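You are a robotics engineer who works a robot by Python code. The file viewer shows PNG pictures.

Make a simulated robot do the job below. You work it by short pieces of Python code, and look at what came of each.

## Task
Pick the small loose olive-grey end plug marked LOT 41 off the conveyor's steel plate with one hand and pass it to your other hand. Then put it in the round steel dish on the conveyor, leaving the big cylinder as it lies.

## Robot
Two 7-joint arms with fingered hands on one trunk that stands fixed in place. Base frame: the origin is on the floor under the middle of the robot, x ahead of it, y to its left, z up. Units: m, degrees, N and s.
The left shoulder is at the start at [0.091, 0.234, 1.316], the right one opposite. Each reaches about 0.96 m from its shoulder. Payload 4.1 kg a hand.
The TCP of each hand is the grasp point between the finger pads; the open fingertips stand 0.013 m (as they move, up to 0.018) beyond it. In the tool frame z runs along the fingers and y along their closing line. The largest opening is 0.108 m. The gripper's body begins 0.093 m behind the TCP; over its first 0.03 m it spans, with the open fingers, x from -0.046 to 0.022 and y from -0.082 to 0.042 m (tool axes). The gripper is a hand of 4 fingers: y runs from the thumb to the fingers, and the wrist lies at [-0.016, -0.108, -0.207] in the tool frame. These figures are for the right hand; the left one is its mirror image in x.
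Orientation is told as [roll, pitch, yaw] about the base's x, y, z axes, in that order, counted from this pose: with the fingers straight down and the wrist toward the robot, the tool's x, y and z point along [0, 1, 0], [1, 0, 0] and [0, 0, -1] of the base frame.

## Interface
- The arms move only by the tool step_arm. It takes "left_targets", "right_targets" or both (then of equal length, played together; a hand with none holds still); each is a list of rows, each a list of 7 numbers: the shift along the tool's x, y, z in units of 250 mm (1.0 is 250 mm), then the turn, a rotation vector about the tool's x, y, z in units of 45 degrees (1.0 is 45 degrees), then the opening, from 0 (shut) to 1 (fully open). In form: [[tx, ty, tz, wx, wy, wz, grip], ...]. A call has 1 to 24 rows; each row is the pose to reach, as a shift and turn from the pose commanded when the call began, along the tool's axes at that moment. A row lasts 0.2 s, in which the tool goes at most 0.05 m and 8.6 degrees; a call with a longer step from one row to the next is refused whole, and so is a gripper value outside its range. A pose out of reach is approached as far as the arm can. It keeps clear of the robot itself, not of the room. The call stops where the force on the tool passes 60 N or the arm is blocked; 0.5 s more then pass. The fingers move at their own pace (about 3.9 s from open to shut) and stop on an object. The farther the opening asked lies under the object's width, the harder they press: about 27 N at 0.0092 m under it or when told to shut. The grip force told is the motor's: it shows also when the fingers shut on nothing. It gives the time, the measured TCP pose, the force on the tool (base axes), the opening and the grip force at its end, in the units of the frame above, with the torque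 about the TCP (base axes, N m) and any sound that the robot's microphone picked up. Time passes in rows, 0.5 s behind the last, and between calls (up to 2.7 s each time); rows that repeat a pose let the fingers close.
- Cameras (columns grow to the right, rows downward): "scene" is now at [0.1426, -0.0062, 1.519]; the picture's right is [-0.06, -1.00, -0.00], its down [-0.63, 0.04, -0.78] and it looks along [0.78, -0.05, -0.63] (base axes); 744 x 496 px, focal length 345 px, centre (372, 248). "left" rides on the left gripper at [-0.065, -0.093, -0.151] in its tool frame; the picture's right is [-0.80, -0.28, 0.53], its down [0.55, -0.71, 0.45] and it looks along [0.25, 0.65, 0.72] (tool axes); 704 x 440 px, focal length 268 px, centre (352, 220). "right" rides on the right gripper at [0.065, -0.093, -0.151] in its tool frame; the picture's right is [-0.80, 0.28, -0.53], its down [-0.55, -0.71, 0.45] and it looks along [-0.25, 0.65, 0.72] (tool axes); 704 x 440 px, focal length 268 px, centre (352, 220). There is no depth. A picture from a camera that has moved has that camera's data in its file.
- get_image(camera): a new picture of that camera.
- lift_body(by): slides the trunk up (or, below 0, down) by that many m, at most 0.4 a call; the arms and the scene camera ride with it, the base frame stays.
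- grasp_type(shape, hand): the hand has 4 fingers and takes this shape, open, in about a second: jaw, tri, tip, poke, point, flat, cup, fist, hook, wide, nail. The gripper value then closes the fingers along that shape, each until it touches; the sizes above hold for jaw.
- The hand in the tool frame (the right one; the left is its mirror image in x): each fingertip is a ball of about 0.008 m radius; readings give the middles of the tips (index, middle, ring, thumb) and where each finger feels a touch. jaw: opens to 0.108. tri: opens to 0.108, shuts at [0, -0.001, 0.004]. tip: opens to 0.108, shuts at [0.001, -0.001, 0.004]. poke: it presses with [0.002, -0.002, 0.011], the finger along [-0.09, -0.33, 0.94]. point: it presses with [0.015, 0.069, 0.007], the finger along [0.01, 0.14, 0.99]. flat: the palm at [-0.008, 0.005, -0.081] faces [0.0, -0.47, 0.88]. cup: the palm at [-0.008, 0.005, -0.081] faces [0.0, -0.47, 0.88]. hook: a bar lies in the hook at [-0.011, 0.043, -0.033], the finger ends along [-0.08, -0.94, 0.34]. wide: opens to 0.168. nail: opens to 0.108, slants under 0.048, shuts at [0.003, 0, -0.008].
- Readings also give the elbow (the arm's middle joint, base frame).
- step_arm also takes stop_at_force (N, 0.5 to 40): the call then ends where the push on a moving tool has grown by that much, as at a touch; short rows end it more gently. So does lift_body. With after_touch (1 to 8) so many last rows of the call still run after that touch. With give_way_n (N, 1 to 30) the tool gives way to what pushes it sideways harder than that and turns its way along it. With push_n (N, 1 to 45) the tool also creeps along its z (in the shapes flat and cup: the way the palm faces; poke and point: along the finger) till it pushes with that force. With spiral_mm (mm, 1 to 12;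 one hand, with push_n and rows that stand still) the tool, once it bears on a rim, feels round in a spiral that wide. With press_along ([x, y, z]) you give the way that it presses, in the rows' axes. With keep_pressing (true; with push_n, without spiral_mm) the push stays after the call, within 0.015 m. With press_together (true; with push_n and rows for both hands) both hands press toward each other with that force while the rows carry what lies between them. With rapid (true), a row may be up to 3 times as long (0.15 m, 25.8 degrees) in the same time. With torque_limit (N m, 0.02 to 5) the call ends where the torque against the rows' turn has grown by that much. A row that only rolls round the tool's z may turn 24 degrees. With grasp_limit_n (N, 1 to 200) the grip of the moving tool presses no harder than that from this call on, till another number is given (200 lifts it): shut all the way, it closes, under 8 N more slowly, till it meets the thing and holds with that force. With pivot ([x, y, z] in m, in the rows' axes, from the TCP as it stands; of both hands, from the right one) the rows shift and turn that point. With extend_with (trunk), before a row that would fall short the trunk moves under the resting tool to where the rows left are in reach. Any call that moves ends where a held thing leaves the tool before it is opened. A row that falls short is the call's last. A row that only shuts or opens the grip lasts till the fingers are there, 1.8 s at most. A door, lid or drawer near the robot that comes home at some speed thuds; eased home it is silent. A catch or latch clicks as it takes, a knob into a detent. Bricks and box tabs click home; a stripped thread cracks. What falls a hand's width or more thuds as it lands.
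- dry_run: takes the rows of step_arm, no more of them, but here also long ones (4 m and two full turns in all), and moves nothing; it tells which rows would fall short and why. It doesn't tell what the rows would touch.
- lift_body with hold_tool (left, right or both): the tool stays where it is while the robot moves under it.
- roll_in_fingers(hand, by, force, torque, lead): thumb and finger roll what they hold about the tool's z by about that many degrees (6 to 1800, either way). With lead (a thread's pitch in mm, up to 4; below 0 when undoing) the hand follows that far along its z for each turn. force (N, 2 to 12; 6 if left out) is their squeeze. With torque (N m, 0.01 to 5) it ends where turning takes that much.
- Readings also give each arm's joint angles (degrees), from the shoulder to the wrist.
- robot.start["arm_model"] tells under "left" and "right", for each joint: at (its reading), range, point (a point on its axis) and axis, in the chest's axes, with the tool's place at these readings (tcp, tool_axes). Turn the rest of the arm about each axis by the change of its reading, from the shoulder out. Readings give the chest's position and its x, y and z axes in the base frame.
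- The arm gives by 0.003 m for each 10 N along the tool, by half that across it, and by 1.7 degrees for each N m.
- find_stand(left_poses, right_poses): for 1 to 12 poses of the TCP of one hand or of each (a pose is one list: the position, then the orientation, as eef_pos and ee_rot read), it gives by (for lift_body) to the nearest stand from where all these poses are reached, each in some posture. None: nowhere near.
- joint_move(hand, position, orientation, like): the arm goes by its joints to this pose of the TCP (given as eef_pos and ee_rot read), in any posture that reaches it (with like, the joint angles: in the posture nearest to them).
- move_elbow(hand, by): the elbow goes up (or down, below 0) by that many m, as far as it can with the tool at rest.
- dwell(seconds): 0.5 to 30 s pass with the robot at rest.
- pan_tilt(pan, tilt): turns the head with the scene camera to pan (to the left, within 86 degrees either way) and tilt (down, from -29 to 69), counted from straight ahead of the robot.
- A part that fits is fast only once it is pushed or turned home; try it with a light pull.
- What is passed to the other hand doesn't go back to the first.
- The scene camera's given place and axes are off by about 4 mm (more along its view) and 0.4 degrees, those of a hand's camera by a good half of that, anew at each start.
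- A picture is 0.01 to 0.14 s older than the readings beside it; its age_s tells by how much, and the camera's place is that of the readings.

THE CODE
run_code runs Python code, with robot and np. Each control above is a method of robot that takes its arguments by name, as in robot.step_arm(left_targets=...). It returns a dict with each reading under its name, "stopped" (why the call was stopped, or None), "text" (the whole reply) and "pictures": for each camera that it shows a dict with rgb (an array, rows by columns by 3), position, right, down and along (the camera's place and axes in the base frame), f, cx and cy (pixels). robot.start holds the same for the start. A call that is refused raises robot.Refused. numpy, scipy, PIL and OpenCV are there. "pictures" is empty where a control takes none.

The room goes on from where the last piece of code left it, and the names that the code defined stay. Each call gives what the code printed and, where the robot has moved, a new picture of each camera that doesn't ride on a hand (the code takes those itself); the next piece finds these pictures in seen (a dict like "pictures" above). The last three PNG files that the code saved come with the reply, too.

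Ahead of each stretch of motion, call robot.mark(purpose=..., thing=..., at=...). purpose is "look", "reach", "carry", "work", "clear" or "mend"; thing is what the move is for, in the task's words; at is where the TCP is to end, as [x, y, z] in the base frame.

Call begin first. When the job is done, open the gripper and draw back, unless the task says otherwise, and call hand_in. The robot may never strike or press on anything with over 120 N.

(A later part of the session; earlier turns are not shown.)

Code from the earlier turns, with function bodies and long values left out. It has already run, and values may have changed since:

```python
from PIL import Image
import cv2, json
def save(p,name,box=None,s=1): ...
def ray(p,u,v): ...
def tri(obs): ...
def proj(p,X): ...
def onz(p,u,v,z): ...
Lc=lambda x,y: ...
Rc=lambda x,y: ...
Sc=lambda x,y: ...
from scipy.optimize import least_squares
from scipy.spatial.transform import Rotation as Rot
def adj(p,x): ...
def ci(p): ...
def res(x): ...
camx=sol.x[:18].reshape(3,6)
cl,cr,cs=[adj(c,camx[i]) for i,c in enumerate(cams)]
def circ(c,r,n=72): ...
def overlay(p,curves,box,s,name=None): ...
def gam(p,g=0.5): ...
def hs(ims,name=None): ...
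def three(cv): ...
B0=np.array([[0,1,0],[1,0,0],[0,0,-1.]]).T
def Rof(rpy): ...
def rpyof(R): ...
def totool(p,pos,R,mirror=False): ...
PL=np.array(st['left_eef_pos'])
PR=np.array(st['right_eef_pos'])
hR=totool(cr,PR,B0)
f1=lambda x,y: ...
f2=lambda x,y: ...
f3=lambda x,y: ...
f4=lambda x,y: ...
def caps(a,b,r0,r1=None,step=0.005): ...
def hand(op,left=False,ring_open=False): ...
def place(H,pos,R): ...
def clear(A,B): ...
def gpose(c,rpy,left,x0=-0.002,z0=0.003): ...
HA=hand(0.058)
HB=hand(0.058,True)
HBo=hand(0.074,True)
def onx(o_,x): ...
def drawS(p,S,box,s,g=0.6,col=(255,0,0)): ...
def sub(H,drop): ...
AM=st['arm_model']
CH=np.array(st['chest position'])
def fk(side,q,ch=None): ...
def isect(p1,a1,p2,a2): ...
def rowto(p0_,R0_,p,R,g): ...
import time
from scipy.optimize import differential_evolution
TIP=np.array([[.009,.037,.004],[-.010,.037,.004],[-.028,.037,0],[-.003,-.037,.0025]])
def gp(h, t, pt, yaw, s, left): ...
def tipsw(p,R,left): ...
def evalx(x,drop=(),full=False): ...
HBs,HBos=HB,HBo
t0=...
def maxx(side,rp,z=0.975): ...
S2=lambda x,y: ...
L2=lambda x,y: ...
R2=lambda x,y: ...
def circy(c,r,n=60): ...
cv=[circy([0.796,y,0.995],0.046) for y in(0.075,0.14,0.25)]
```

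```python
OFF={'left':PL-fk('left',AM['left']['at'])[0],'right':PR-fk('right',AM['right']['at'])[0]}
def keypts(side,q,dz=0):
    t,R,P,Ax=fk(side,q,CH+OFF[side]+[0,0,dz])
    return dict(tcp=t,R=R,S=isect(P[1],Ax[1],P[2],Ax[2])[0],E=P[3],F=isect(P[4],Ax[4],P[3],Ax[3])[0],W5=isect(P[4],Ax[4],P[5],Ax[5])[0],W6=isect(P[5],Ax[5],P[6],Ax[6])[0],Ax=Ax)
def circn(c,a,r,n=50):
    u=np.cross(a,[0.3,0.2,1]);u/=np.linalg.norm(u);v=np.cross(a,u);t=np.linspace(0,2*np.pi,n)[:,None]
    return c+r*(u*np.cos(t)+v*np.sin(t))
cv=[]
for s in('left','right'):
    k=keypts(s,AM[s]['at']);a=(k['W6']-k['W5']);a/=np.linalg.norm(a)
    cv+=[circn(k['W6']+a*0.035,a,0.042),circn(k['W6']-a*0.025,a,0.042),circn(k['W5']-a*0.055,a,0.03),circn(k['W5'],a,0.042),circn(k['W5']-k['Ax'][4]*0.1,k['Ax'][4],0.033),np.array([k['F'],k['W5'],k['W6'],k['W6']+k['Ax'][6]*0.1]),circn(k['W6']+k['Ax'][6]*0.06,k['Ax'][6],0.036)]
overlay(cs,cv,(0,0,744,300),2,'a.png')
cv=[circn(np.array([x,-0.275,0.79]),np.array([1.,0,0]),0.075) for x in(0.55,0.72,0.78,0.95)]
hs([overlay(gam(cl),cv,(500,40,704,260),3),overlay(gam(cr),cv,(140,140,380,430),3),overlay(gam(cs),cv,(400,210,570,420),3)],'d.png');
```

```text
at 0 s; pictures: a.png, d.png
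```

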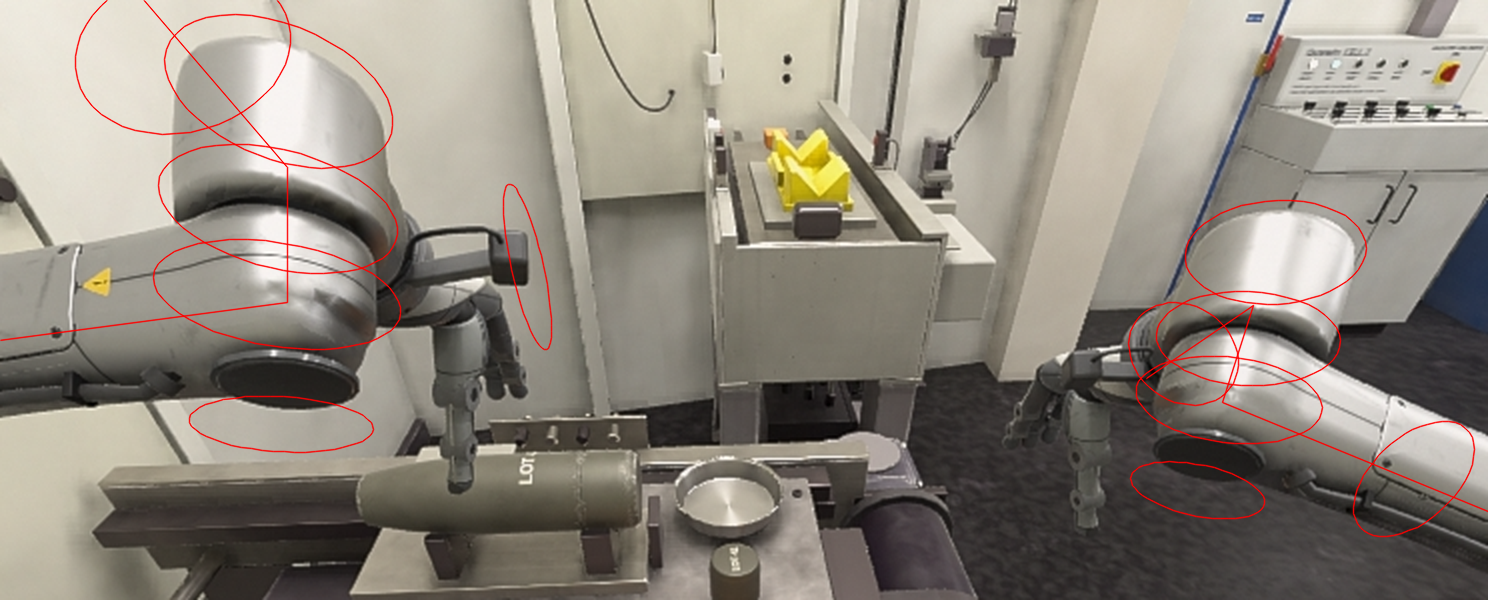

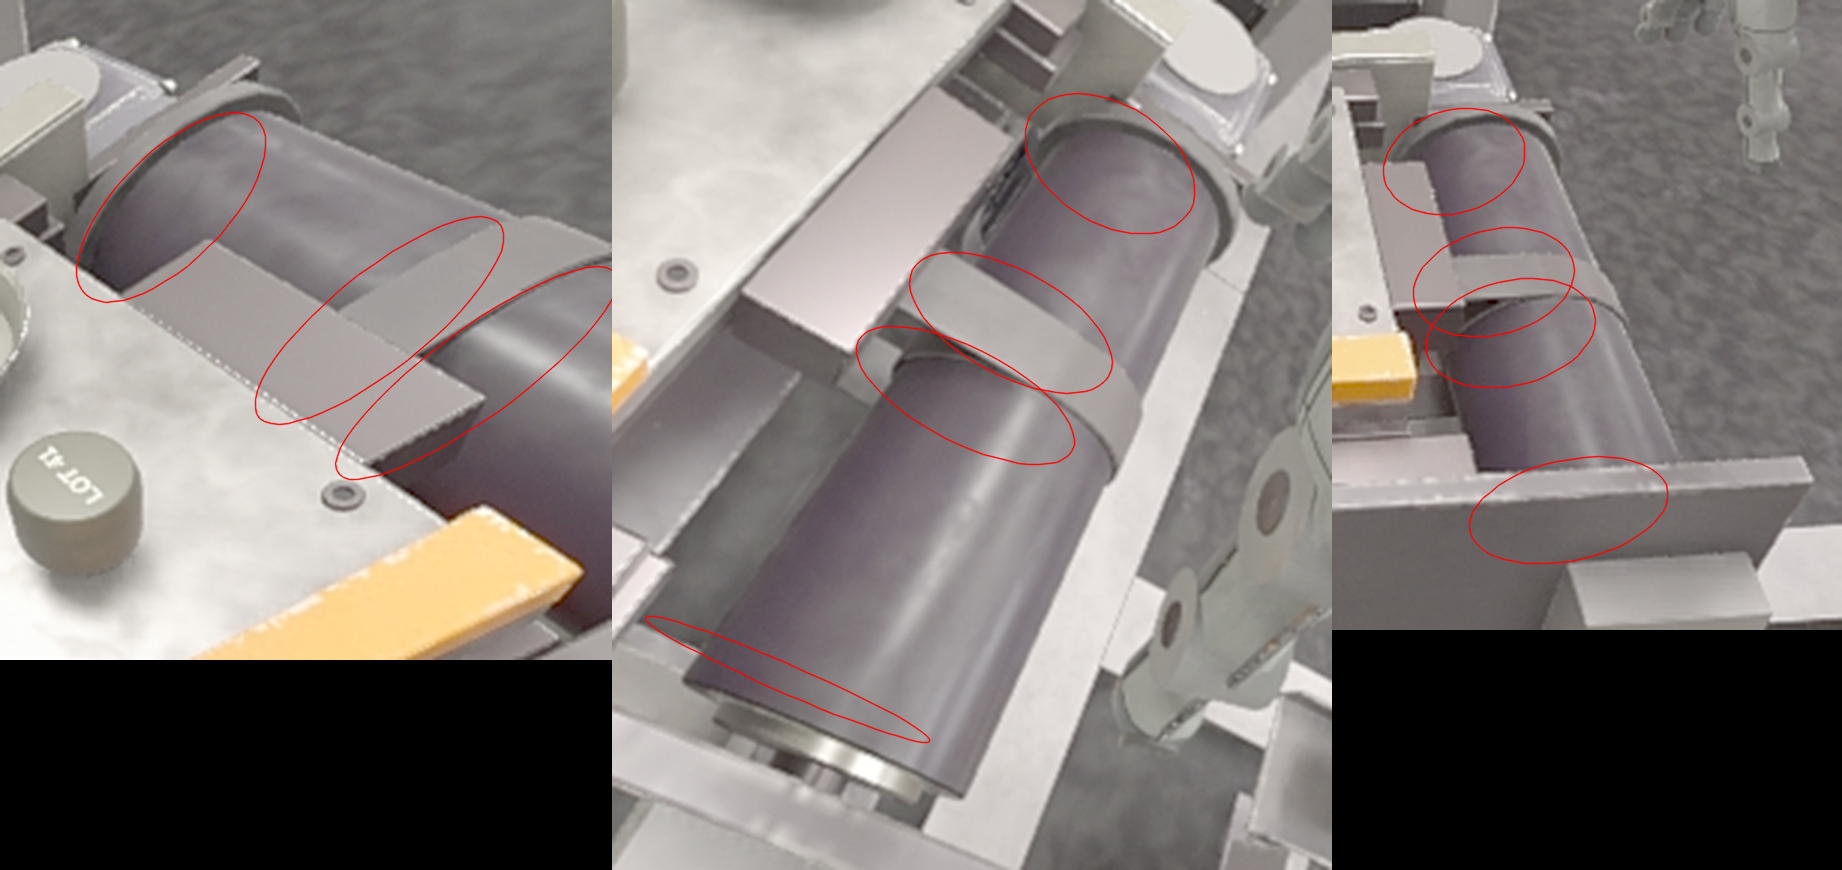

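```python
def hand(op,left=False):
    d=(0.108-op)/2;S=[];N=[]
    def add(n,c): S.append(c);N.extend([n]*len(c))
    def fing(n,P,fr,rs,d):
        P=np.array(P,float);P[:,1]-=d*np.array(fr)
        for i in range(len(P)-1): add(n+str(i),caps(P[i],P[i+1],rs[i],rs[i+1]))
    fing('index',[[.010,.022,-.085],[.010,.047,-.039],[.009,.057,-.012],[.009,.061,.004]],[0,.3,.68,1],[.014,.010,.009,.008],d)
    fing('middle',[[-.011,.027,-.080],[-.010,.062,-.043],[-.01,.068,-.013],[-.01,.062,.004]],[0,.3,.68,1],[.013,.010,.009,.008],d)
    fing('ring',[[-.033,.024,-.083],[-.031,.058,-.045],[-.029,.064,-.019],[-.028,.062,.0]],[0,.3,.68,1],[.013,.010,.009,.008],d)
    fing('thumb',[[.003,-.033,-.1],[.003,-.040,-.07],[.001,-.044,-.053],[-.002,-.054,-.019],[-.007+.008*d/.054,-.061,.002]],[0,.2,.33,.7,1],[.019,.019,.013,.0105,.008],-d)
    for x in(0.006,-.012,-.03): add('palm',caps([x,.015,-.093],[x,-.05,-.132],.016,.021))
    add('flange',caps([-.016,-.062,-.147],[-.016,-.108,-.207],.035,.042))
    add('cam',caps([.068,-.1,-.16],[.0,-.09,-.175],.02,.013))
    S=np.vstack(S)
    if left:S[:,0]*=-1
    return S,np.array(N)
HA=hand(0.058);HAo=hand(0.074);HB=hand(0.058,True);HBo=hand(0.074,True);HBs,HBos=HB,HBo
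for ta in(68,74,80):
  for pa_ in(0,-6):
    for tb in(20,30,40):
        row=[]
        for dl in(70,75,80,85,90,95,100):
            c,za,zb,low=evalx([0.940,ta,pa_,0.001,0.956,tb,0,0,dl],full=True)
            row.append('%3d %-14s'%(round(c[0]*1000),c[1]+'/'+c[2]))
        print(ta,pa_,tb,' '.join(row),round(low,3))
for nm,rr,rl in(('opt1',[78,0,30],[0,-10,-55]),('opt2',[75,0,-50],[-28,0,35]),('opt2b',[75,0,-35],[-28,0,50])):
    C=np.array([0.66,-0.02,1.12])
    r=robot.dry_run(right_targets=[rowto(PR,B0,C,Rof(rr),0.54)]*2,left_targets=[rowto(PL,B0,C+[0,0,0.08],Rof(rl),0.7),rowto(PL,B0,C+[0,0,0.016],Rof(rl),0.7)])
    print(nm,r['text'])
```

```text
68 0 20  -3 thumb2/thumb3    0 thumb2/thumb3    3 thumb2/thumb3    5 thumb1/thumb2    8 thumb1/thumb2   10 thumb1/thumb2   11 index0/thumb3  0.909
68 0 30  -5 thumb2/thumb3   -2 thumb2/thumb3    0 thumb2/thumb3    2 thumb1/thumb2   -1 cam/flange      -7 cam/flange     -10 cam/flange     0.909
68 0 40  -6 thumb2/thumb3   -5 thumb2/thumb3   -3 thumb2/thumb2   -1 thumb1/thumb2   -6 cam/flange     -18 cam/flange     -28 cam/flange     0.909
68 -6 20   0 thumb2/thumb3    3 thumb2/thumb3    6 thumb2/thumb3    8 thumb1/thumb3   11 thumb1/thumb2   12 index0/thumb2    8 index0/thumb3  0.913
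68 -6 30  -1 thumb2/thumb3    1 thumb2/thumb3    4 thumb2/thumb3    6 thumb1/thumb2    8 thumb1/thumb2    4 cam/flange       3 cam/flange     0.913
68 -6 40  -3 thumb2/thumb3   -1 thumb2/thumb3    1 thumb2/thumb3    3 thumb1/thumb3   -5 cam/flange     -15 cam/flange     -21 cam/flange     0.913
74 0 20  -2 thumb2/thumb3    1 thumb2/thumb3    5 thumb2/thumb3    8 thumb2/thumb3   11 thumb1/thumb3   13 thumb1/thumb3   12 index0/thumb3  0.908
74 0 30  -3 thumb2/thumb3    0 thumb2/thumb3    3 thumb2/thumb3    6 thumb2/thumb3    8 thumb1/thumb2   10 thumb1/thumb2    8 cam/flange     0.908
74 0 40  -4 thumb2/thumb3   -2 thumb2/thumb3    1 thumb2/thumb3    3 thumb2/thumb3    5 thumb1/thumb2   -1 cam/flange     -11 cam/flange     0.908
74 -6 20   1 thumb2/thumb3    4 thumb2/thumb3    7 thumb2/thumb3   10 thumb2/thumb3   13 thumb1/thumb3   13 index0/thumb3   10 index0/thumb3  0.912
74 -6 30   0 thumb2/thumb3    3 thumb2/thumb3    6 thumb2/thumb3    9 thumb2/thumb3   11 thumb1/thumb2   13 thumb1/thumb2   11 index0/thumb3  0.912
74 -6 40  -1 thumb2/thumb3    2 thumb2/thumb3    4 thumb2/thumb3    6 thumb2/thumb3    8 thumb1/thumb2    4 cam/flange      -3 cam/flange     0.912
80 0 20   0 thumb2/thumb3    3 thumb2/thumb3    6 thumb2/thumb3   10 thumb2/thumb3   13 thumb2/thumb3   16 index0/thumb3   12 index0/thumb3  0.907
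80 0 30   0 thumb2/thumb3    2 thumb2/thumb3    5 thumb2/thumb3    8 thumb2/thumb3   11 thumb2/thumb3   14 thumb1/thumb3   12 index0/thumb3  0.907
80 0 40  -1 thumb2/thumb3    1 thumb2/thumb3    4 thumb2/thumb3    6 thumb2/thumb3    9 thumb2/thumb3   11 thumb1/thumb3    7 cam/flange     0.907
80 -6 20   2 thumb2/thumb3    5 thumb2/thumb3    8 thumb2/thumb3   12 thumb2/thumb3   15 thumb2/thumb3   14 index0/thumb3   10 index0/thumb3  0.909
80 -6 30   2 thumb2/thumb3    5 thumb2/thumb3    8 thumb2/thumb3   11 thumb2/thumb3   14 thumb1/thumb3   14 index0/thumb3   11 index0/thumb3  0.909
80 -6 40   2 thumb2/thumb3    4 thumb2/thumb3    7 thumb2/thumb3    9 thumb2/thumb3   12 thumb1/thumb3   14 thumb1/thumb3   11 index0/thumb3  0.909
opt1 every row is in reach
left fingertips at the last pose, as now bent (base frame): [[0.686, -0.073, 1.142], [0.701, -0.063, 1.142], [0.716, -0.052, 1.146], [0.63, 0.034, 1.123]]
right fingertips at the last pose, as now bent (base frame): [[0.708, 0.016, 1.129], [0.711, 0.013, 1.111], [0.715, 0.006, 1.094], [0.605, -0.05, 1.114]]
opt2 every row is in reach
left fingertips at the last pose, as now bent (base frame): [[0.714, 0.008, 1.136], [0.704, 0.022, 1.127], [0.695, 0.037, 1.122], [0.605, -0.049, 1.131]]
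right fingertips at the last pose, as now bent (base frame): [[0.702, -0.062, 1.129], [0.699, -0.066, 1.111], [0.693, -0.072, 1.094], [0.619, 0.027, 1.114]]
opt2b every row is in reach
left fingertips at the last pose, as now bent (base frame): [[0.705, 0.022, 1.136], [0.692, 0.033, 1.127], [0.679, 0.045, 1.122], [0.615, -0.062, 1.131]]
right fingertips at the last pose, as now bent (base frame): [[0.712, -0.049, 1.129], [0.71, -0.054, 1.111], [0.705, -0.061, 1.094], [0.608, 0.016, 1.114]]
at 0 s; pictures: scene
```

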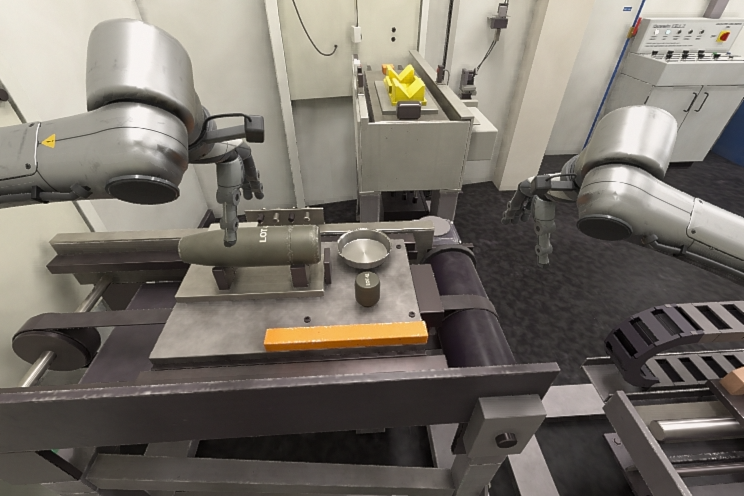

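```python
def evalx(x,full=False):
    ha,ta,pa_,sa,hb,tb,pb_,sb,dl=x
    pa,Ra=gp(ha,ta,pa_,0,sa,False);pb,Rb=gp(hb,tb,pb_,dl,sb,True)
    A=place(HA,pa,Ra);Bc=place(HBs,pb,Rb)
    c=min(clear(A,Bc),clear(A,place(HBos,pb,Rb)))
    za=tipsw(pa,Ra,False)[[0,1,3],2];zb=tipsw(pb,Rb,True)[[0,1,3],2]
    z=np.r_[za,zb];pen=np.maximum(0,z-0.961).sum()+np.maximum(0,0.927-z).sum()
    low=(A[0][:,2]-A[0][:,3]).min();pen+=max(0,0.908-low)
    w=np.linalg.norm((pb+Rb@[.016,-.108,-.207])[:2])
    pen+=max(0,0.138-w)
    if full:return c,za,zb,low,w
    return -c[0]+5*pen
for drop in([],['ring1','ring2']):
  HBs,HBos=sub(HB,drop),sub(hand(0.070,True),drop)
  for rng in((-115,-50),(-50,-10),(-10,40)):
    r=differential_evolution(evalx,[(0.925,0.962),(30,82),(-8,8),(-.003,.003),(0.945,0.963),(-15,60),(-13,10),(-.003,.003),rng],maxiter=150,popsize=10,seed=1,polish=False,tol=1e-4)
    print(drop,r.x,evalx(r.x,full=True))
```

```text
[] [   0.9353   78.0073   -7.9811    0.0029    0.9528    2.8674  -12.749
   -0.0008 -114.9167] ((np.float64(0.0059332686586318), np.str_('thumb2'), np.str_('index2')), array([0.951 , 0.9326, 0.9294]), array([0.961 , 0.9601, 0.9455]), np.float64(0.9080010840143347), np.float64(0.1534291413928241))
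[] [  0.9543  72.2903   6.9639   0.0029   0.9457  38.3298  -7.0212   0.0023
 -43.6668] ((np.float64(-0.008552841391577718), np.str_('index1'), np.str_('index1')), array([0.9601, 0.9421, 0.9582]), array([0.9566, 0.9449, 0.9413]), np.float64(0.9182999875436824), np.float64(0.19143506956032386))
[] [ 0.9353 78.0112 -7.9889  0.003   0.9565 59.5328  7.451   0.003  37.8177] ((np.float64(0.007048484335419981), np.str_('thumb2'), np.str_('thumb3')), array([0.951 , 0.9326, 0.9294]), array([0.9609, 0.9447, 0.961 ]), np.float64(0.9080097675740637), np.float64(0.2137128680840908))
['ring1', 'ring2'] [  0.936   78.5693  -7.2223   0.0029   0.9534   0.0828 -12.614    0.0012
 -97.4634] ((np.float64(0.010270293472932727), np.str_('thumb2'), np.str_('index2')), array([0.9513, 0.9328, 0.9306]), array([0.961 , 0.9609, 0.9462]), np.float64(0.908085225789873), np.float64(0.1521452177043041))
['ring1', 'ring2'] [  0.952   81.5516   3.8583   0.002    0.9451  59.1528  -9.4619  -0.0008
 -49.8685] ((np.float64(-0.007827091815993652), np.str_('index1'), np.str_('middle1')), array([0.9603, 0.9415, 0.9537]), array([0.9603, 0.9442, 0.9387]), np.float64(0.9163683468872874), np.float64(0.22348590322730116))
['ring1', 'ring2'] [ 0.9353 78.0112 -7.9889  0.003   0.9565 59.5328  7.451   0.003  37.8177] ((np.float64(0.007048484335419981), np.str_('thumb2'), np.str_('thumb3')), array([0.951 , 0.9326, 0.9294]), array([0.9609, 0.9447, 0.961 ]), np.float64(0.9080097675740637), np.float64(0.2137128680840908))
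at 0 s; pictures: none, as the robot has not moved
```

```python
from scipy.spatial.transform import Slerp
def jac(side,q,dz):
    t,R,P,Ax=fk(side,q,CH+OFF[side]+[0,0,dz])
    return t,R,np.vstack([np.cross(Ax,t-P).T,Ax.T*0.3])
def follow(side,q,poses,dz,n=30):
    q=np.array(q,float);t,R,_=jac(side,q,dz);lim=np.array(AM[side]['range'])
    for p1,R1 in poses:
        sl=Slerp([0,1],Rot.from_matrix([R,R1]));t0_=t.copy()
        for s in np.linspace(0,1,n)[1:]:
            for it in range(4):
                t,R,Jm=jac(side,q,dz)
                e=np.r_[t0_+(np.array(p1)-t0_)*s-t,0.3*Rot.from_matrix(sl(s).as_matrix()@R.T).as_rotvec()]
                q=np.clip(q+np.degrees(Jm.T@np.linalg.solve(Jm@Jm.T+1e-4*np.eye(6),e)),lim[:,0],lim[:,1])
        k=keypts(side,q,dz);t,R=k['tcp'],k['R']
        print(side,dz,np.round(q),'err',round(np.linalg.norm(t-p1),4),'E',k['E'].round(3),'W5',k['W5'].round(3),'W6',k['W6'].round(3))
    return q
for dz in(0,-0.12):
    for yw in(10,25):
        follow('right',AM['right']['at'],[([0.73,-0.11,0.965],Rof([78,-3,yw])),([0.707,-0.035,0.942],Rof([78,-3,yw])),([0.66,-0.03,1.17+dz],Rof([78,-3,30]))],dz)
    follow('left',AM['left']['at'],[([0.66,-0.03,1.185+dz],Rof([0,-11,-62]))]+([([0.868,-0.031,1.03],Rof([0,-11,-15])),([0.868,-0.031,0.97],Rof([0,-11,-15]))] if dz else []),dz)
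for dz in(0,0.06,0.12):
  for x in(0.87,0.89):
    print(dz,x,robot.dry_run(left_targets=[rowto(PL,B0,[x,-0.031,0.97+dz],Rof([0,-11,-15]),0.7)])['text'].split('\n')[0])
```

```text
right 0 [ 33.  27. -16.  71. 107. -50.   7.] err 0.0 E [ 0.321 -0.383  1.03 ] W5 [ 0.645 -0.315  1.048] W6 [ 0.658 -0.332  0.986]
right 0 [ 31.  23. -22.  77. 101. -41.  11.] err 0.0 E [ 0.308 -0.355  1.007] W5 [ 0.618 -0.239  1.024] W6 [ 0.635 -0.257  0.963]
right 0 [ 44.  34. -21.  93. 109. -57.  32.] err 0.0 E [ 0.37  -0.406  1.099] W5 [ 0.626 -0.25   1.24 ] W6 [ 0.668 -0.263  1.191]
right 0 [ 47.  24. -14.  45. 114. -72.  -8.] err 0.0 E [ 0.388 -0.346  1.084] W5 [ 0.718 -0.334  1.051] W6 [ 0.718 -0.343  0.986]
right 0 [ 42.  20. -18.  55. 112. -63.  -5.] err 0.0 E [ 0.367 -0.324  1.049] W5 [ 0.691 -0.258  1.028] W6 [ 0.695 -0.268  0.963]
right 0 [ 45.  34. -21.  93. 110. -57.  32.] err 0.0 E [ 0.37  -0.408  1.1  ] W5 [ 0.626 -0.25   1.24 ] W6 [ 0.668 -0.263  1.191]
left 0 [ 77.  45. -60. 108.  76. -53.  19.] err 0.0 E [0.442 0.401 1.3  ] W5 [0.545 0.09  1.352] W6 [0.606 0.106 1.368]
right -0.12 [ 36.  33. -16.  87.  99. -48.  29.] err 0.0 E [ 0.328 -0.415  0.937] W5 [ 0.625 -0.306  1.037] W6 [ 0.658 -0.332  0.986]
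right -0.12 [ 34.  29. -23.  93.  88. -40.  37.] err 0.0 E [ 0.321 -0.387  0.912] W5 [ 0.596 -0.229  1.008] W6 [ 0.635 -0.257  0.963]
right -0.12 [ 44.  32. -18.  93. 107. -60.  33.] err 0.0 E [ 0.368 -0.397  0.97 ] W5 [ 0.625 -0.25   1.119] W6 [ 0.668 -0.263  1.071]
right -0.12 [ 45.  31. -14.  68. 112. -67.  12.] err 0.0 E [ 0.377 -0.387  0.974] W5 [ 0.696 -0.329  1.046] W6 [ 0.718 -0.343  0.986]
right -0.12 [ 42.  26. -19.  76. 107. -59.  17.] err 0.0 E [ 0.365 -0.364  0.944] W5 [ 0.668 -0.254  1.021] W6 [ 0.695 -0.268  0.963]
right -0.12 [ 44.  33. -19.  93. 108. -59.  32.] err 0.0 E [ 0.369 -0.4    0.972] W5 [ 0.626 -0.25   1.119] W6 [ 0.668 -0.263  1.071]
left -0.12 [ 77.  45. -60. 108.  76. -53.  19.] err 0.0 E [0.442 0.401 1.18 ] W5 [0.545 0.09  1.232] W6 [0.606 0.106 1.248]
left -0.12 [ 83.  23. -67.  64.  48. -58.  51.] err 0.0 E [0.48  0.25  1.166] W5 [ 0.688 -0.008  1.175] W6 [0.731 0.022 1.212]
left -0.12 [ 79.  21. -69.  63.  44. -54.  54.] err 0.0 E [0.475 0.248 1.132] W5 [ 0.687 -0.006  1.113] W6 [0.731 0.022 1.152]
0 0.87 every row is in reach
0 0.89 every row is in reach
0.06 0.87 every row is in reach
0.06 0.89 every row is in reach
0.12 0.87 every row is in reach
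0.12 0.89 every row is in reach
at 0 s; pictures: scene
```

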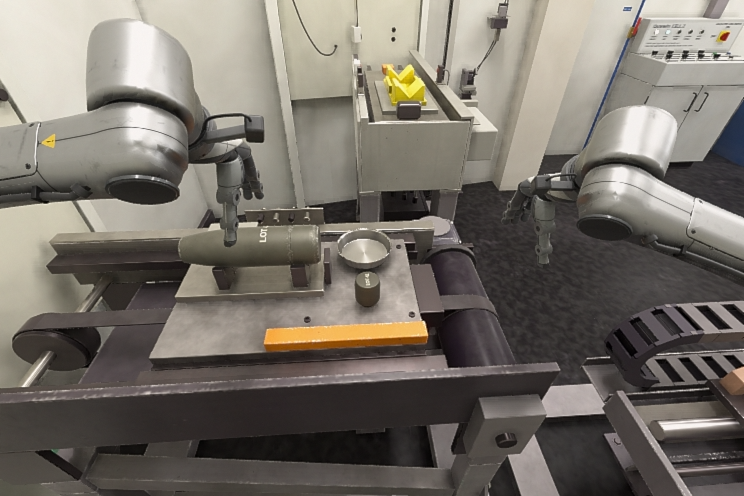

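```python
for pt in(0,-5,-8):
    print(pt,robot.dry_run(left_targets=[rowto(PL,B0,[0.875,-0.031,0.97],Rof([0,pt,-15]),0.7)])['text'].split('\n')[0])
for z in(0.86,0.89,0.92,0.95):
    print(z,onz(cs,556,362.5,z),onz(cs,130,386,z),onz(cl,760/1.5,590/1.5,z),onz(cr,100/1.5,530/1.5,z))
CMD={'left':(PL.copy(),B0.copy(),1.0),'right':(PR.copy(),B0.copy(),1.0)}
def ease(n):
    t=np.linspace(0,1,n+1)[1:];return t*t*(3-2*t)
def bez(P,s):
    P=[np.array(p,float) for p in P]
    while len(P)>1:P=[a+(b-a)*s for a,b in zip(P,P[1:])]
    return P[0]
def path(side,p1,R1=None,g1=None,n=10,via=(),rot_end=1.0):
    p,R,g=CMD[side];R1=R if R1 is None else R1;g1=g if g1 is None else g1
    sl=Slerp([0,1],Rot.from_matrix([R,R1]))
    return [(bez([p,*via,p1],s),sl(min(1,s/rot_end)).as_matrix(),g+(g1-g)*s) for s in ease(n)]
def rows(side,poses):
    p,R,g=CMD[side];return [[float(v) for v in rowto(p,R,*q)] for q in poses]
def go(left=None,right=None,dry=False,**kw):
    a={}
    if left:a['left_targets']=rows('left',left)
    if right:a['right_targets']=rows('right',right)
    if dry:
        r=robot.dry_run(**a);print(r['text']);return r
    r=robot.step_arm(**a,**kw)
    for s,pp in(('left',left),('right',right)):
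        if pp:
            CMD[s]=(np.array(pp[-1][0]),pp[-1][1],pp[-1][2]) if not r['stopped'] else (np.array(r[s+'_eef_pos']),Rof(r[s+'_ee_rot']),pp[-1][2])
    print(r['text']);return r
PLUG=np.array([0.7064,-0.0318,0])
pg,RG=gp(0.9395,78,-3,22,0.0005,False);PG=pg+PLUG
PRE=PG-0.055*RG[:,2]+[0,0,0.012]
print(PG,PRE)
app=path('right',PRE,RG,0.82,17,via=[PRE-0.10*RG[:,2]+[0,0,0.04]])
H1=hand(0.108)
for p,R,g in app[6::2]:
    S=place(H1,p,R)[0];print(p,round((S[:,2]-S[:,3]).min(),3))
go(right=app+[(PG,RG,0.82)],dry=True);
```

```text
0 every row is in reach
-5 every row is in reach
-8 every row is in reach
0.86 [ 0.5433 -0.4287  0.86  ] [0.5433 0.4604 0.86  ] [0.5075 0.1494 0.86  ] [ 0.5084 -0.1393  0.86  ]
0.89 [ 0.5251 -0.4094  0.89  ] [0.5251 0.4391 0.89  ] [0.5067 0.1461 0.89  ] [ 0.5085 -0.1458  0.89  ]
0.92 [ 0.507  -0.3901  0.92  ] [0.507  0.4179 0.92  ] [0.5059 0.1428 0.92  ] [ 0.5087 -0.1523  0.92  ]
0.95 [ 0.4888 -0.3709  0.95  ] [0.4888 0.3966 0.95  ] [0.5052 0.1395 0.95  ] [ 0.5089 -0.1588  0.95  ]
[ 0.7076 -0.0351  0.9422] [ 0.7272 -0.0852  0.9656]
[ 0.6951 -0.2126  1.068 ] 1.044
[ 0.7195 -0.1748  1.0345] 1.005
[ 0.7317 -0.1398  1.0056] 0.973
[ 0.7334 -0.1113  0.9839] 0.951
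[ 0.7296 -0.0922  0.9703] 0.938
[ 0.7272 -0.0852  0.9656] 0.933
every row is in reach
right fingertips at the last pose, as now bent (base frame): [[0.76, -0.007, 0.955], [0.763, -0.009, 0.936], [0.767, -0.016, 0.919], [0.65, -0.057, 0.933]]
at 0 s; pictures: scene
```

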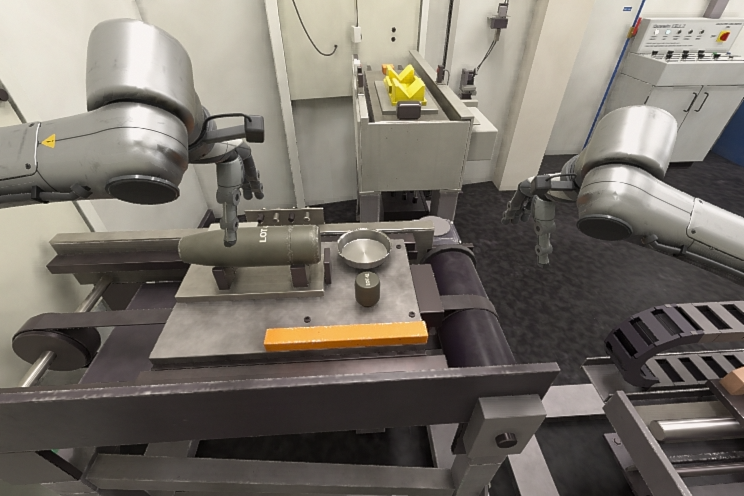

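```python
robot.mark(purpose='reach',thing='olive-grey end plug marked LOT 41',at=[float(v) for v in PG])
r=go(right=app)
def pic(c):
    p=robot.get_image(camera=c)['pictures'][c];return adj(p,camx[['left','right','scene'].index(c)])
pr1=pic('right');pl1=pic('left')
T=np.array([0.7064,-0.0318,0.9727])
cv=[circ(T,0.026),circ(T-[0,0,.012],0.029),circ(T-[0,0,0.05],0.029),circ([T[0],T[1],0.902],0.019)]
overlay(pr1,cv,(0,0,704,440),2,'r.png');overlay(pl1,cv,(0,0,704,440),2,'l.png')
k=keypts('right',r['right_joint angles'],r['chest position'][2]-CH[2]);print(k)
```

```text
time: 4.5
left_eef_pos: [0.5881, 0.1582, 1.2332]
left_ee_rot: [0.0, 0.0, 0.0]
left_ft_force: [-0.5, -0.3, 0.2]
left_wrist_torque: [-0.04, 0.01, 0.02]
left_opening: 0.1079
left_finger_force: 0.0
left_shape: jaw
left_fingertips: [[-0.0087, 0.0611, 0.0045], [0.0098, 0.0614, 0.0044], [0.0281, 0.0613, -0.0004], [0.0068, -0.0602, 0.0024]]
left_joint angles: [80.9, 64.4, -58.6, 132.5, 66.7, -91.9, 84.0]
left_elbow: [0.3718, 0.4931, 1.3651]
right_eef_pos: [0.7247, -0.0839, 0.9681]
right_ee_rot: [77.8, -2.9, 22.1]
right_ft_force: [-0.3, 0.1, -0.8]
right_wrist_torque: [0.06, 0.02, 0.0]
right_opening: 0.0897
right_finger_force: 0.1
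right_shape: jaw
right_fingertips: [[0.0076, 0.0514, 0.0033], [-0.0098, 0.0527, 0.0034], [-0.0266, 0.0524, -0.0002], [-0.0059, -0.0515, 0.0034]]
right_joint angles: [41.8, 23.7, -14.9, 56.8, 111.3, -64.6, -2.0]
right_elbow: [0.3613, -0.347, 1.0611]
right joints allow a turn about the tool's z of: [100.0, -20.0]
trunk travel left (down, up): [-0.805, 0.135]
chest position: [0.0059, 0.0005, 1.2988]
chest axes: [[1.0, 0.0, -0.0045], [0.0, 1.0, -0.0001], [0.0045, 0.0001, 1.0]]
head pan, tilt: [-3.6, 38.7]
{'tcp': array([ 0.7256, -0.086 ,  0.9693]), 'R': array([[-0.1292,  0.9254, -0.3564],
       [ 0.1761,  0.3751,  0.9101],
       [ 0.9759,  0.0548, -0.2114]]), 'S': array([ 0.0894, -0.2381,  1.3021]), 'E': array([ 0.3663, -0.3499,  1.0605]), 'F': array([ 0.371 , -0.3659,  1.0337]), 'W5': array([ 0.695 , -0.3068,  1.0553]), 'W6': array([ 0.7013, -0.3177,  0.9913]), 'Ax': array([[-0.    , -0.9553,  0.2955],
       [-0.7454, -0.1969, -0.6368],
       [ 0.6623, -0.3271, -0.674 ],
       [ 0.1187, -0.8425,  0.5255],
       [ 0.9817,  0.1791,  0.0655],
       [ 0.096 , -0.1673, -0.9812],
       [ 0.2723,  0.9526, -0.1358]])}
at 4 s; pictures: scene, r.png, l.png
```

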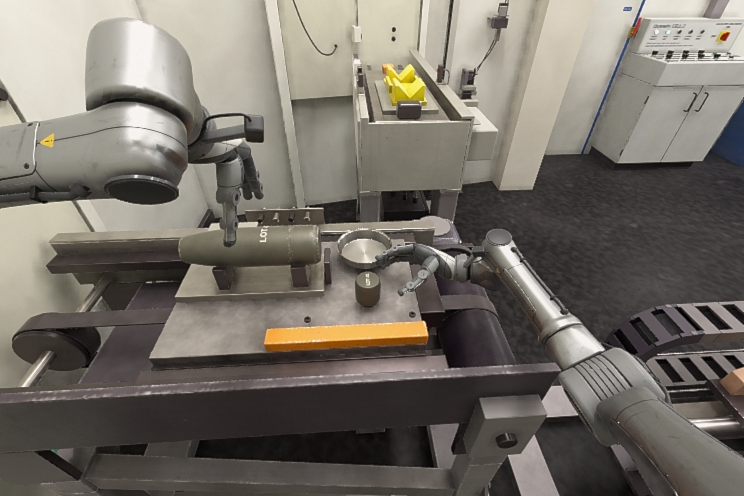

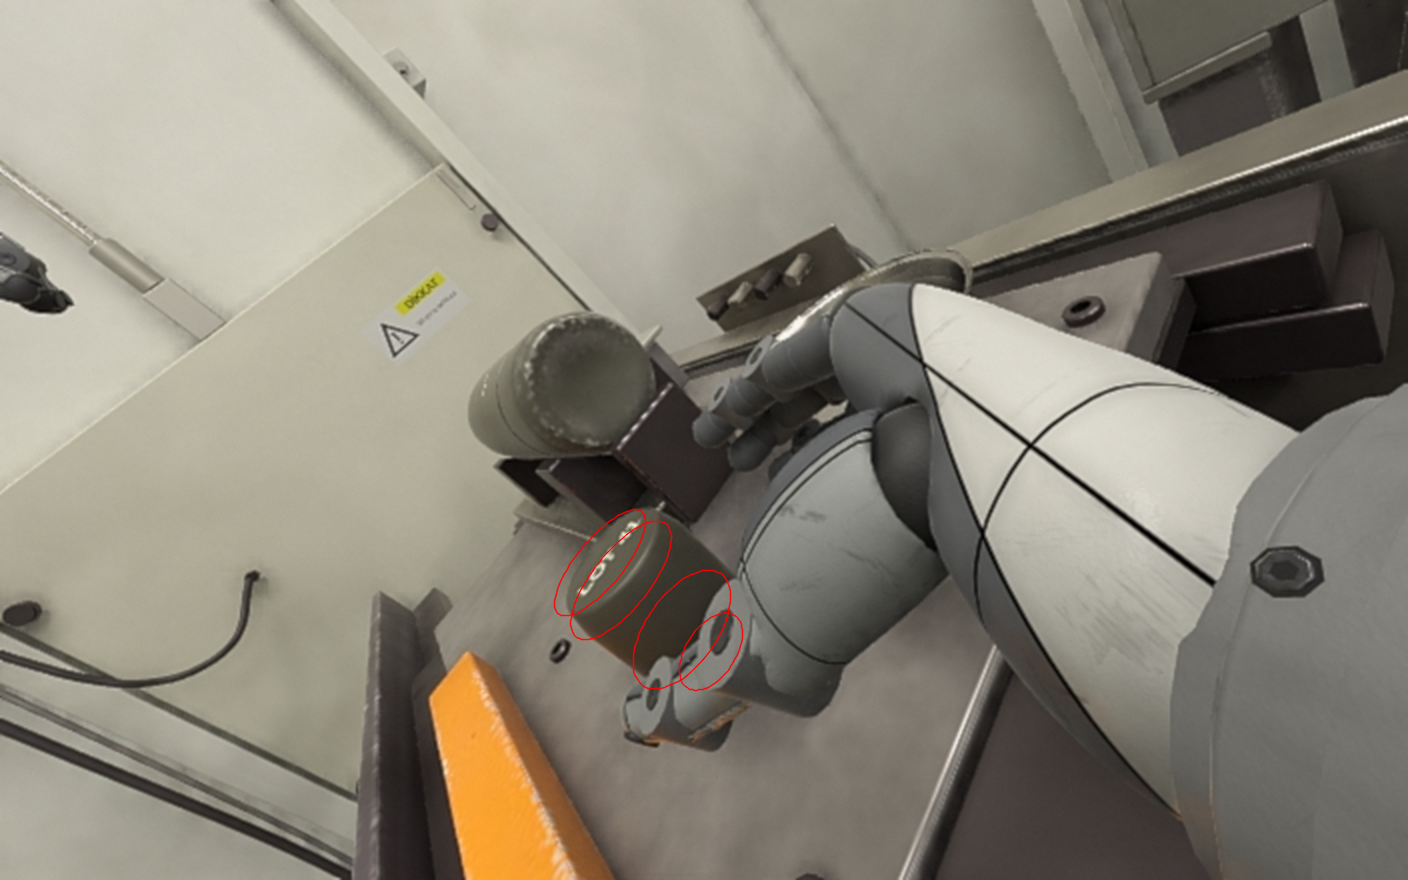

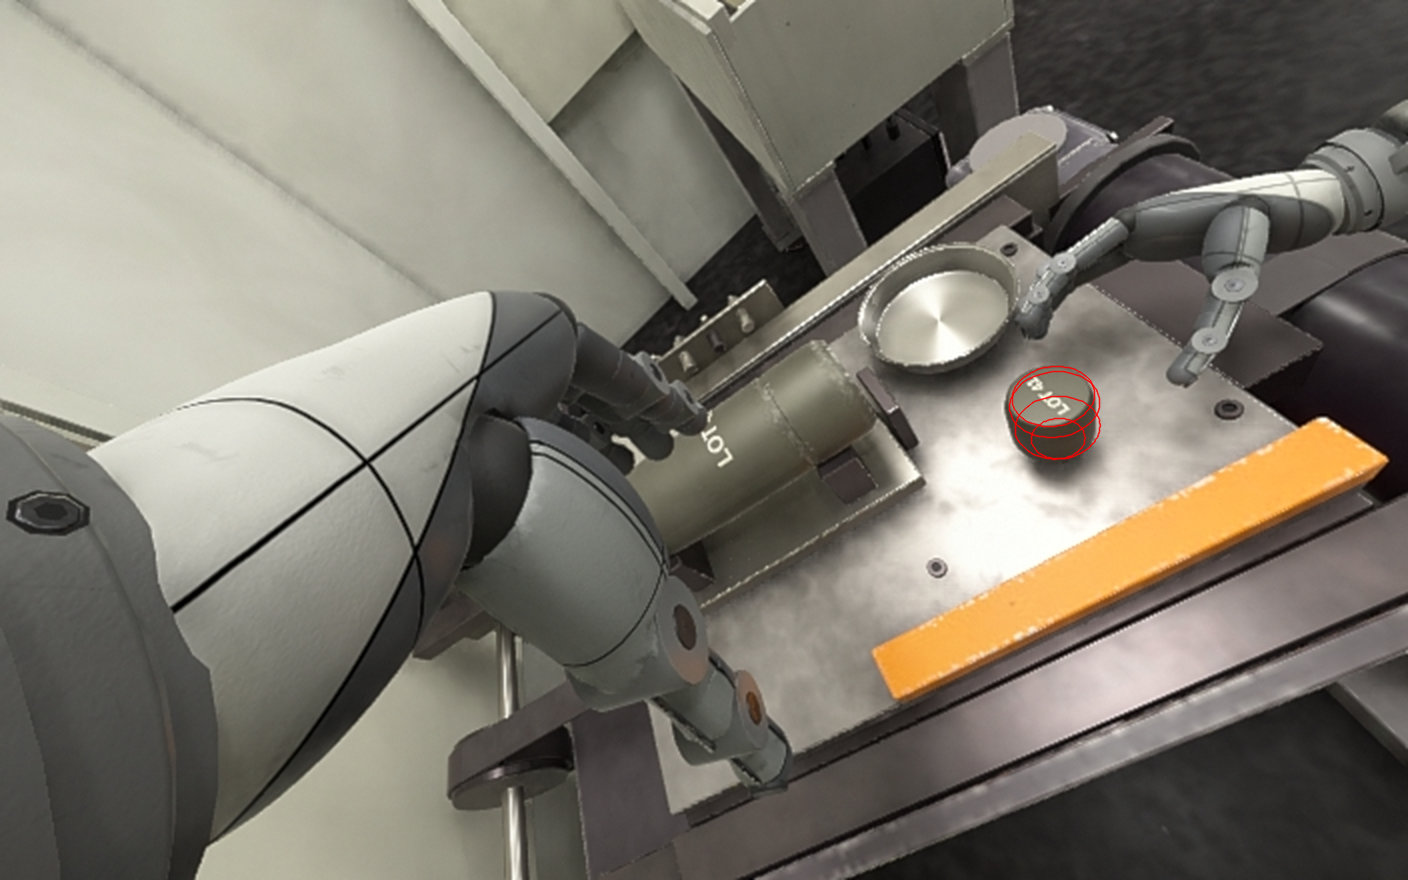

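```python
r1=r
ps1=adj(seen['scene'],camx[2])
def tipsW(r,side):
    return np.c_[np.array(r[side+'_fingertips'])@Rof(r[side+'_ee_rot']).T+r[side+'_eef_pos'],[.008]*4]
def both(p,S,cv,box,s,g=0.6):
    im=drawS(p,S,box,s,g,(0,255,0))
    for C in cv:
        cv2.polylines(im,[np.round((proj(p,C)-box[:2])*s).astype(np.int32)],False,(255,0,0),1,cv2.LINE_AA)
    return im
S=tipsW(r1,'right')
hs([both(pr1,S,cv,(265,185,400,385),5),both(pl1,S,cv,(490,95,650,240),7)],'a.png')
Image.fromarray(both(ps1,S,cv,(345,230,475,320),10)).save('b.png')
Rr=Rof(r1['right_ee_rot'])
print(Rr.T@(pr1['position']-r1['right_eef_pos']),hR['position'], pl1['position']-cl['position'],ps1['position']-cs['position'])
```

```text
[ 0.0634 -0.0933 -0.1516] [ 0.0632 -0.0942 -0.1511] [0.0001 0.0027 0.0013] [ 0.0008  0.0009 -0.    ]
at 4 s; pictures: a.png, b.png
```

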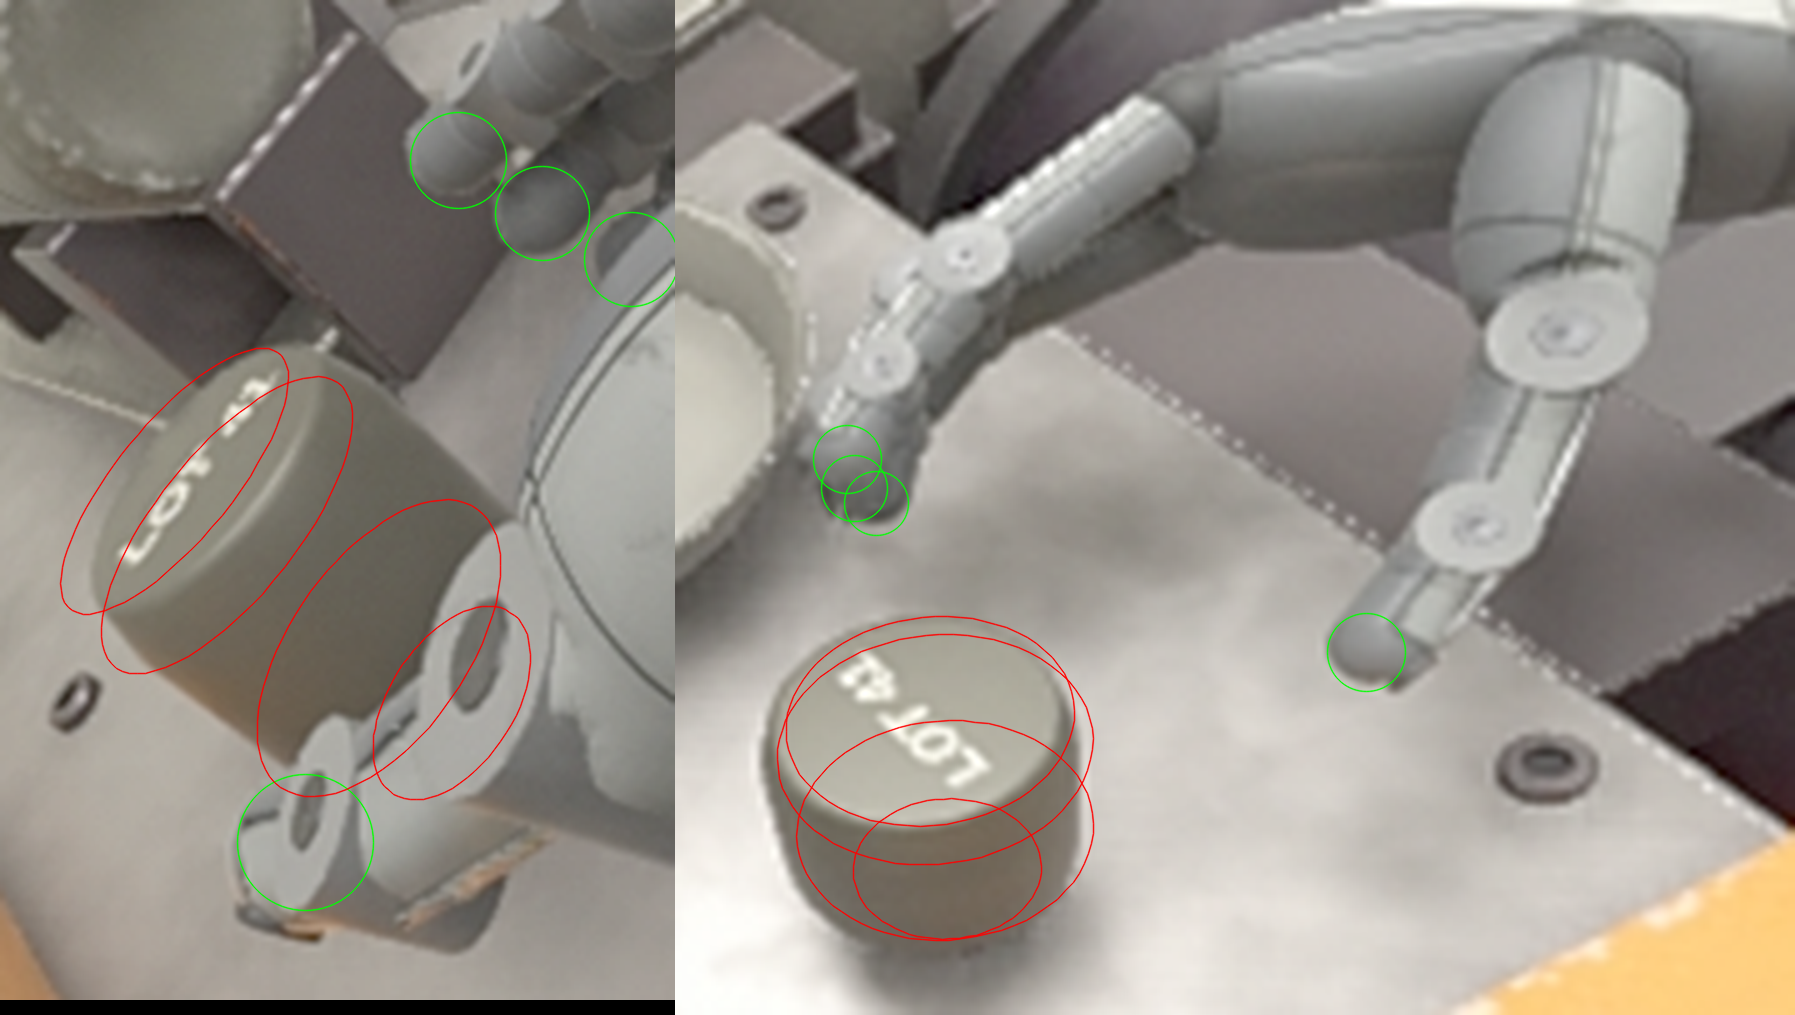

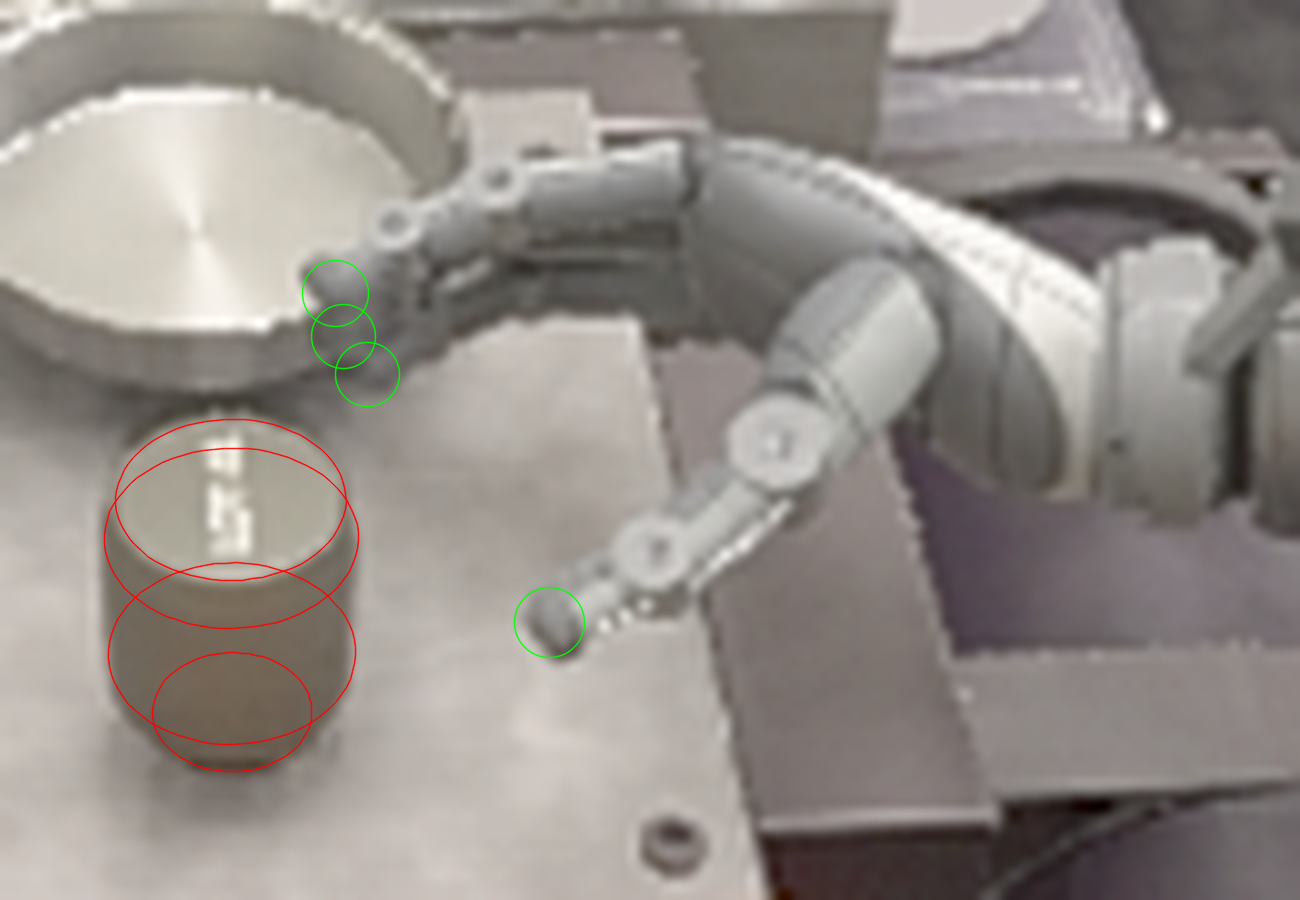

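```python
g1=lambda x,y:(pr1,265+x/5,185+y/5);g2=lambda x,y:(pl1,490+(x-675)/7,95+y/7);g3=lambda x,y:(ps1,345+x/10,230+y/10)
def ellc(p,c,r=0.026,n=np.array([0,0,1.])):
    uv=proj(p,circn(np.array(c),n,r,200));return (uv.min(0)+uv.max(0))/2
obs=[g1(207,478),g2(917,721),g3(227,497)]
s_=least_squares(lambda c:np.concatenate([(ellc(p,c)-[u,v])*np.linalg.norm(c-p['position'])/p['f']*1000 for p,u,v in obs]),T)
T1=s_.x;print(T1,s_.fun)
P1=np.array(r1['right_eef_pos'])
for k,o in{'thumb mcp':[g1(478,657),g2(1565,332),g3(778,440)],'thumb ip':[g1(308,810),g2(1480,526),g3(652,550)],'idx pip':[g2(965,254),g3(498,180),(pr1,757/2,358/2)],'idx dip':[g1(472,60),g2(882,364),g3(397,222)],'idx tip':[g1(458,155),g2(845,452),g3(337,285)],'thumb tip':[g2(1366,650),g3(552,622),g1(305,842)],'bolt mid':[g1(74,701),(pl1,936/2,567/2),(ps1,290+104/6,200+716/6)],'bolt far':[(pr1,1082/2,309/2),g2(777,203),(ps1,290+652/6,200+279/6)],'corner':[(pr1,1161/2,254/2),g2(753,122),(ps1,290+681/6,200+236/6)]}.items():
    X,e=tri(o);print(k,X,Rr.T@(X-P1),e)
```

```text
[ 0.7103 -0.0314  0.9686] [-0.1967 -0.4468 -0.1375 -0.2702  0.1577  0.8233]
thumb mcp [ 0.6983 -0.1535  0.9905] [ 0.0129 -0.0495 -0.0586] [0.0005, 0.0002, 0.0006]
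thumb ip [ 0.6802 -0.1237  0.9762] [ 0.0064 -0.0557 -0.022 ] [0.0002, 0.0004, 0.0004]
idx pip [ 0.7839 -0.1002  0.999 ] [ 0.0198  0.0502 -0.0426] [0.0006, 0.0002, 0.0008]
idx dip [ 0.7769 -0.0752  0.9922] [ 0.0186  0.0528 -0.0158] [0.0004, 0.0003, 0.0007]
idx tip [ 0.771  -0.0607  0.9786] [0.0085 0.0521 0.0023] [0.0006, 0.0002, 0.0004]
thumb tip [ 0.6767 -0.1016  0.9592] [-0.0058 -0.0515  0.0029] [0.0003, 0.0003, 0.0001]
bolt mid [0.6606 0.1095 0.9002] [-0.024   0.0099  0.2131] [0.0005, 0.0008, 0.0006]
bolt far [ 0.9114 -0.1309  0.901 ] [-0.0972  0.1517 -0.0954] [0.0007, 0.0014, 0.0009]
corner [ 0.9511 -0.1499  0.8942] [-0.1122  0.181  -0.1255] [0.0015, 0.0009, 0.0008]
at 4 s; pictures: none, as the robot has not moved
```

```python
CMD['right']=(P1.copy(),RG,0.82)
PG2=PG+(T1-T)
robot.mark(purpose='reach',thing='olive-grey end plug marked LOT 41',at=[float(v) for v in PG2])
r2=go(right=path('right',PG2,RG,0.70,8,via=[PG2-0.025*RG[:,2]+[0,0,0.002]]))
pr2=pic('right');pl2=pic('left')
S=tipsW(r2,'right')
cv=[circ(T1,0.026)]
hs([both(pr2,S,cv,(265,135,440,335),5),both(pl2,S,cv,(480,115,640,260),7)],'a.png');print(PG2,S)
```

```text
time: 6.5
left_eef_pos: [0.5881, 0.1584, 1.2331]
left_ee_rot: [0.0, 0.0, 0.0]
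left_ft_force: [-0.7, 0.7, -0.3]
left_wrist_torque: [-0.01, 0.0, 0.0]
left_opening: 0.1079
left_finger_force: 0.1
left_shape: jaw
left_fingertips: [[-0.0087, 0.0611, 0.0045], [0.0098, 0.0614, 0.0044], [0.0281, 0.0613, -0.0004], [0.0068, -0.0602, 0.0024]]
left_joint angles: [80.9, 64.4, -58.6, 132.5, 66.6, -91.9, 84.0]
left_elbow: [0.3712, 0.4921, 1.3676]
right_eef_pos: [0.7126, -0.0349, 0.937]
right_ee_rot: [77.9, -2.9, 22.1]
right_ft_force: [0.4, 0.1, -0.4]
right_wrist_torque: [0.02, -0.02, -0.03]
right_opening: 0.0774
right_finger_force: 0.1
right_shape: jaw
right_fingertips: [[0.0081, 0.0448, 0.0034], [-0.0098, 0.0449, 0.004], [-0.0269, 0.0474, -0.0004], [-0.0049, -0.0458, 0.0022]]
right_joint angles: [40.3, 19.1, -16.4, 57.1, 108.8, -60.9, -3.4]
right_elbow: [0.3498, -0.3218, 1.042]
right joints allow a turn about the tool's z of: [100.0, -20.0]
trunk travel left (down, up): [-0.805, 0.135]
chest position: [0.0059, 0.0008, 1.2988]
chest axes: [[1.0, 0.0, -0.0045], [0.0, 1.0, -0.0003], [0.0045, 0.0003, 1.0]]
head pan, tilt: [-3.6, 38.7]
[ 0.7115 -0.0347  0.9381] [[ 0.7518 -0.0136  0.9465  0.008 ]
 [ 0.7539 -0.0161  0.9289  0.008 ]
 [ 0.76   -0.0222  0.9132  0.008 ]
 [ 0.67   -0.051   0.9294  0.008 ]]
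at 7 s; pictures: scene, a.png
```

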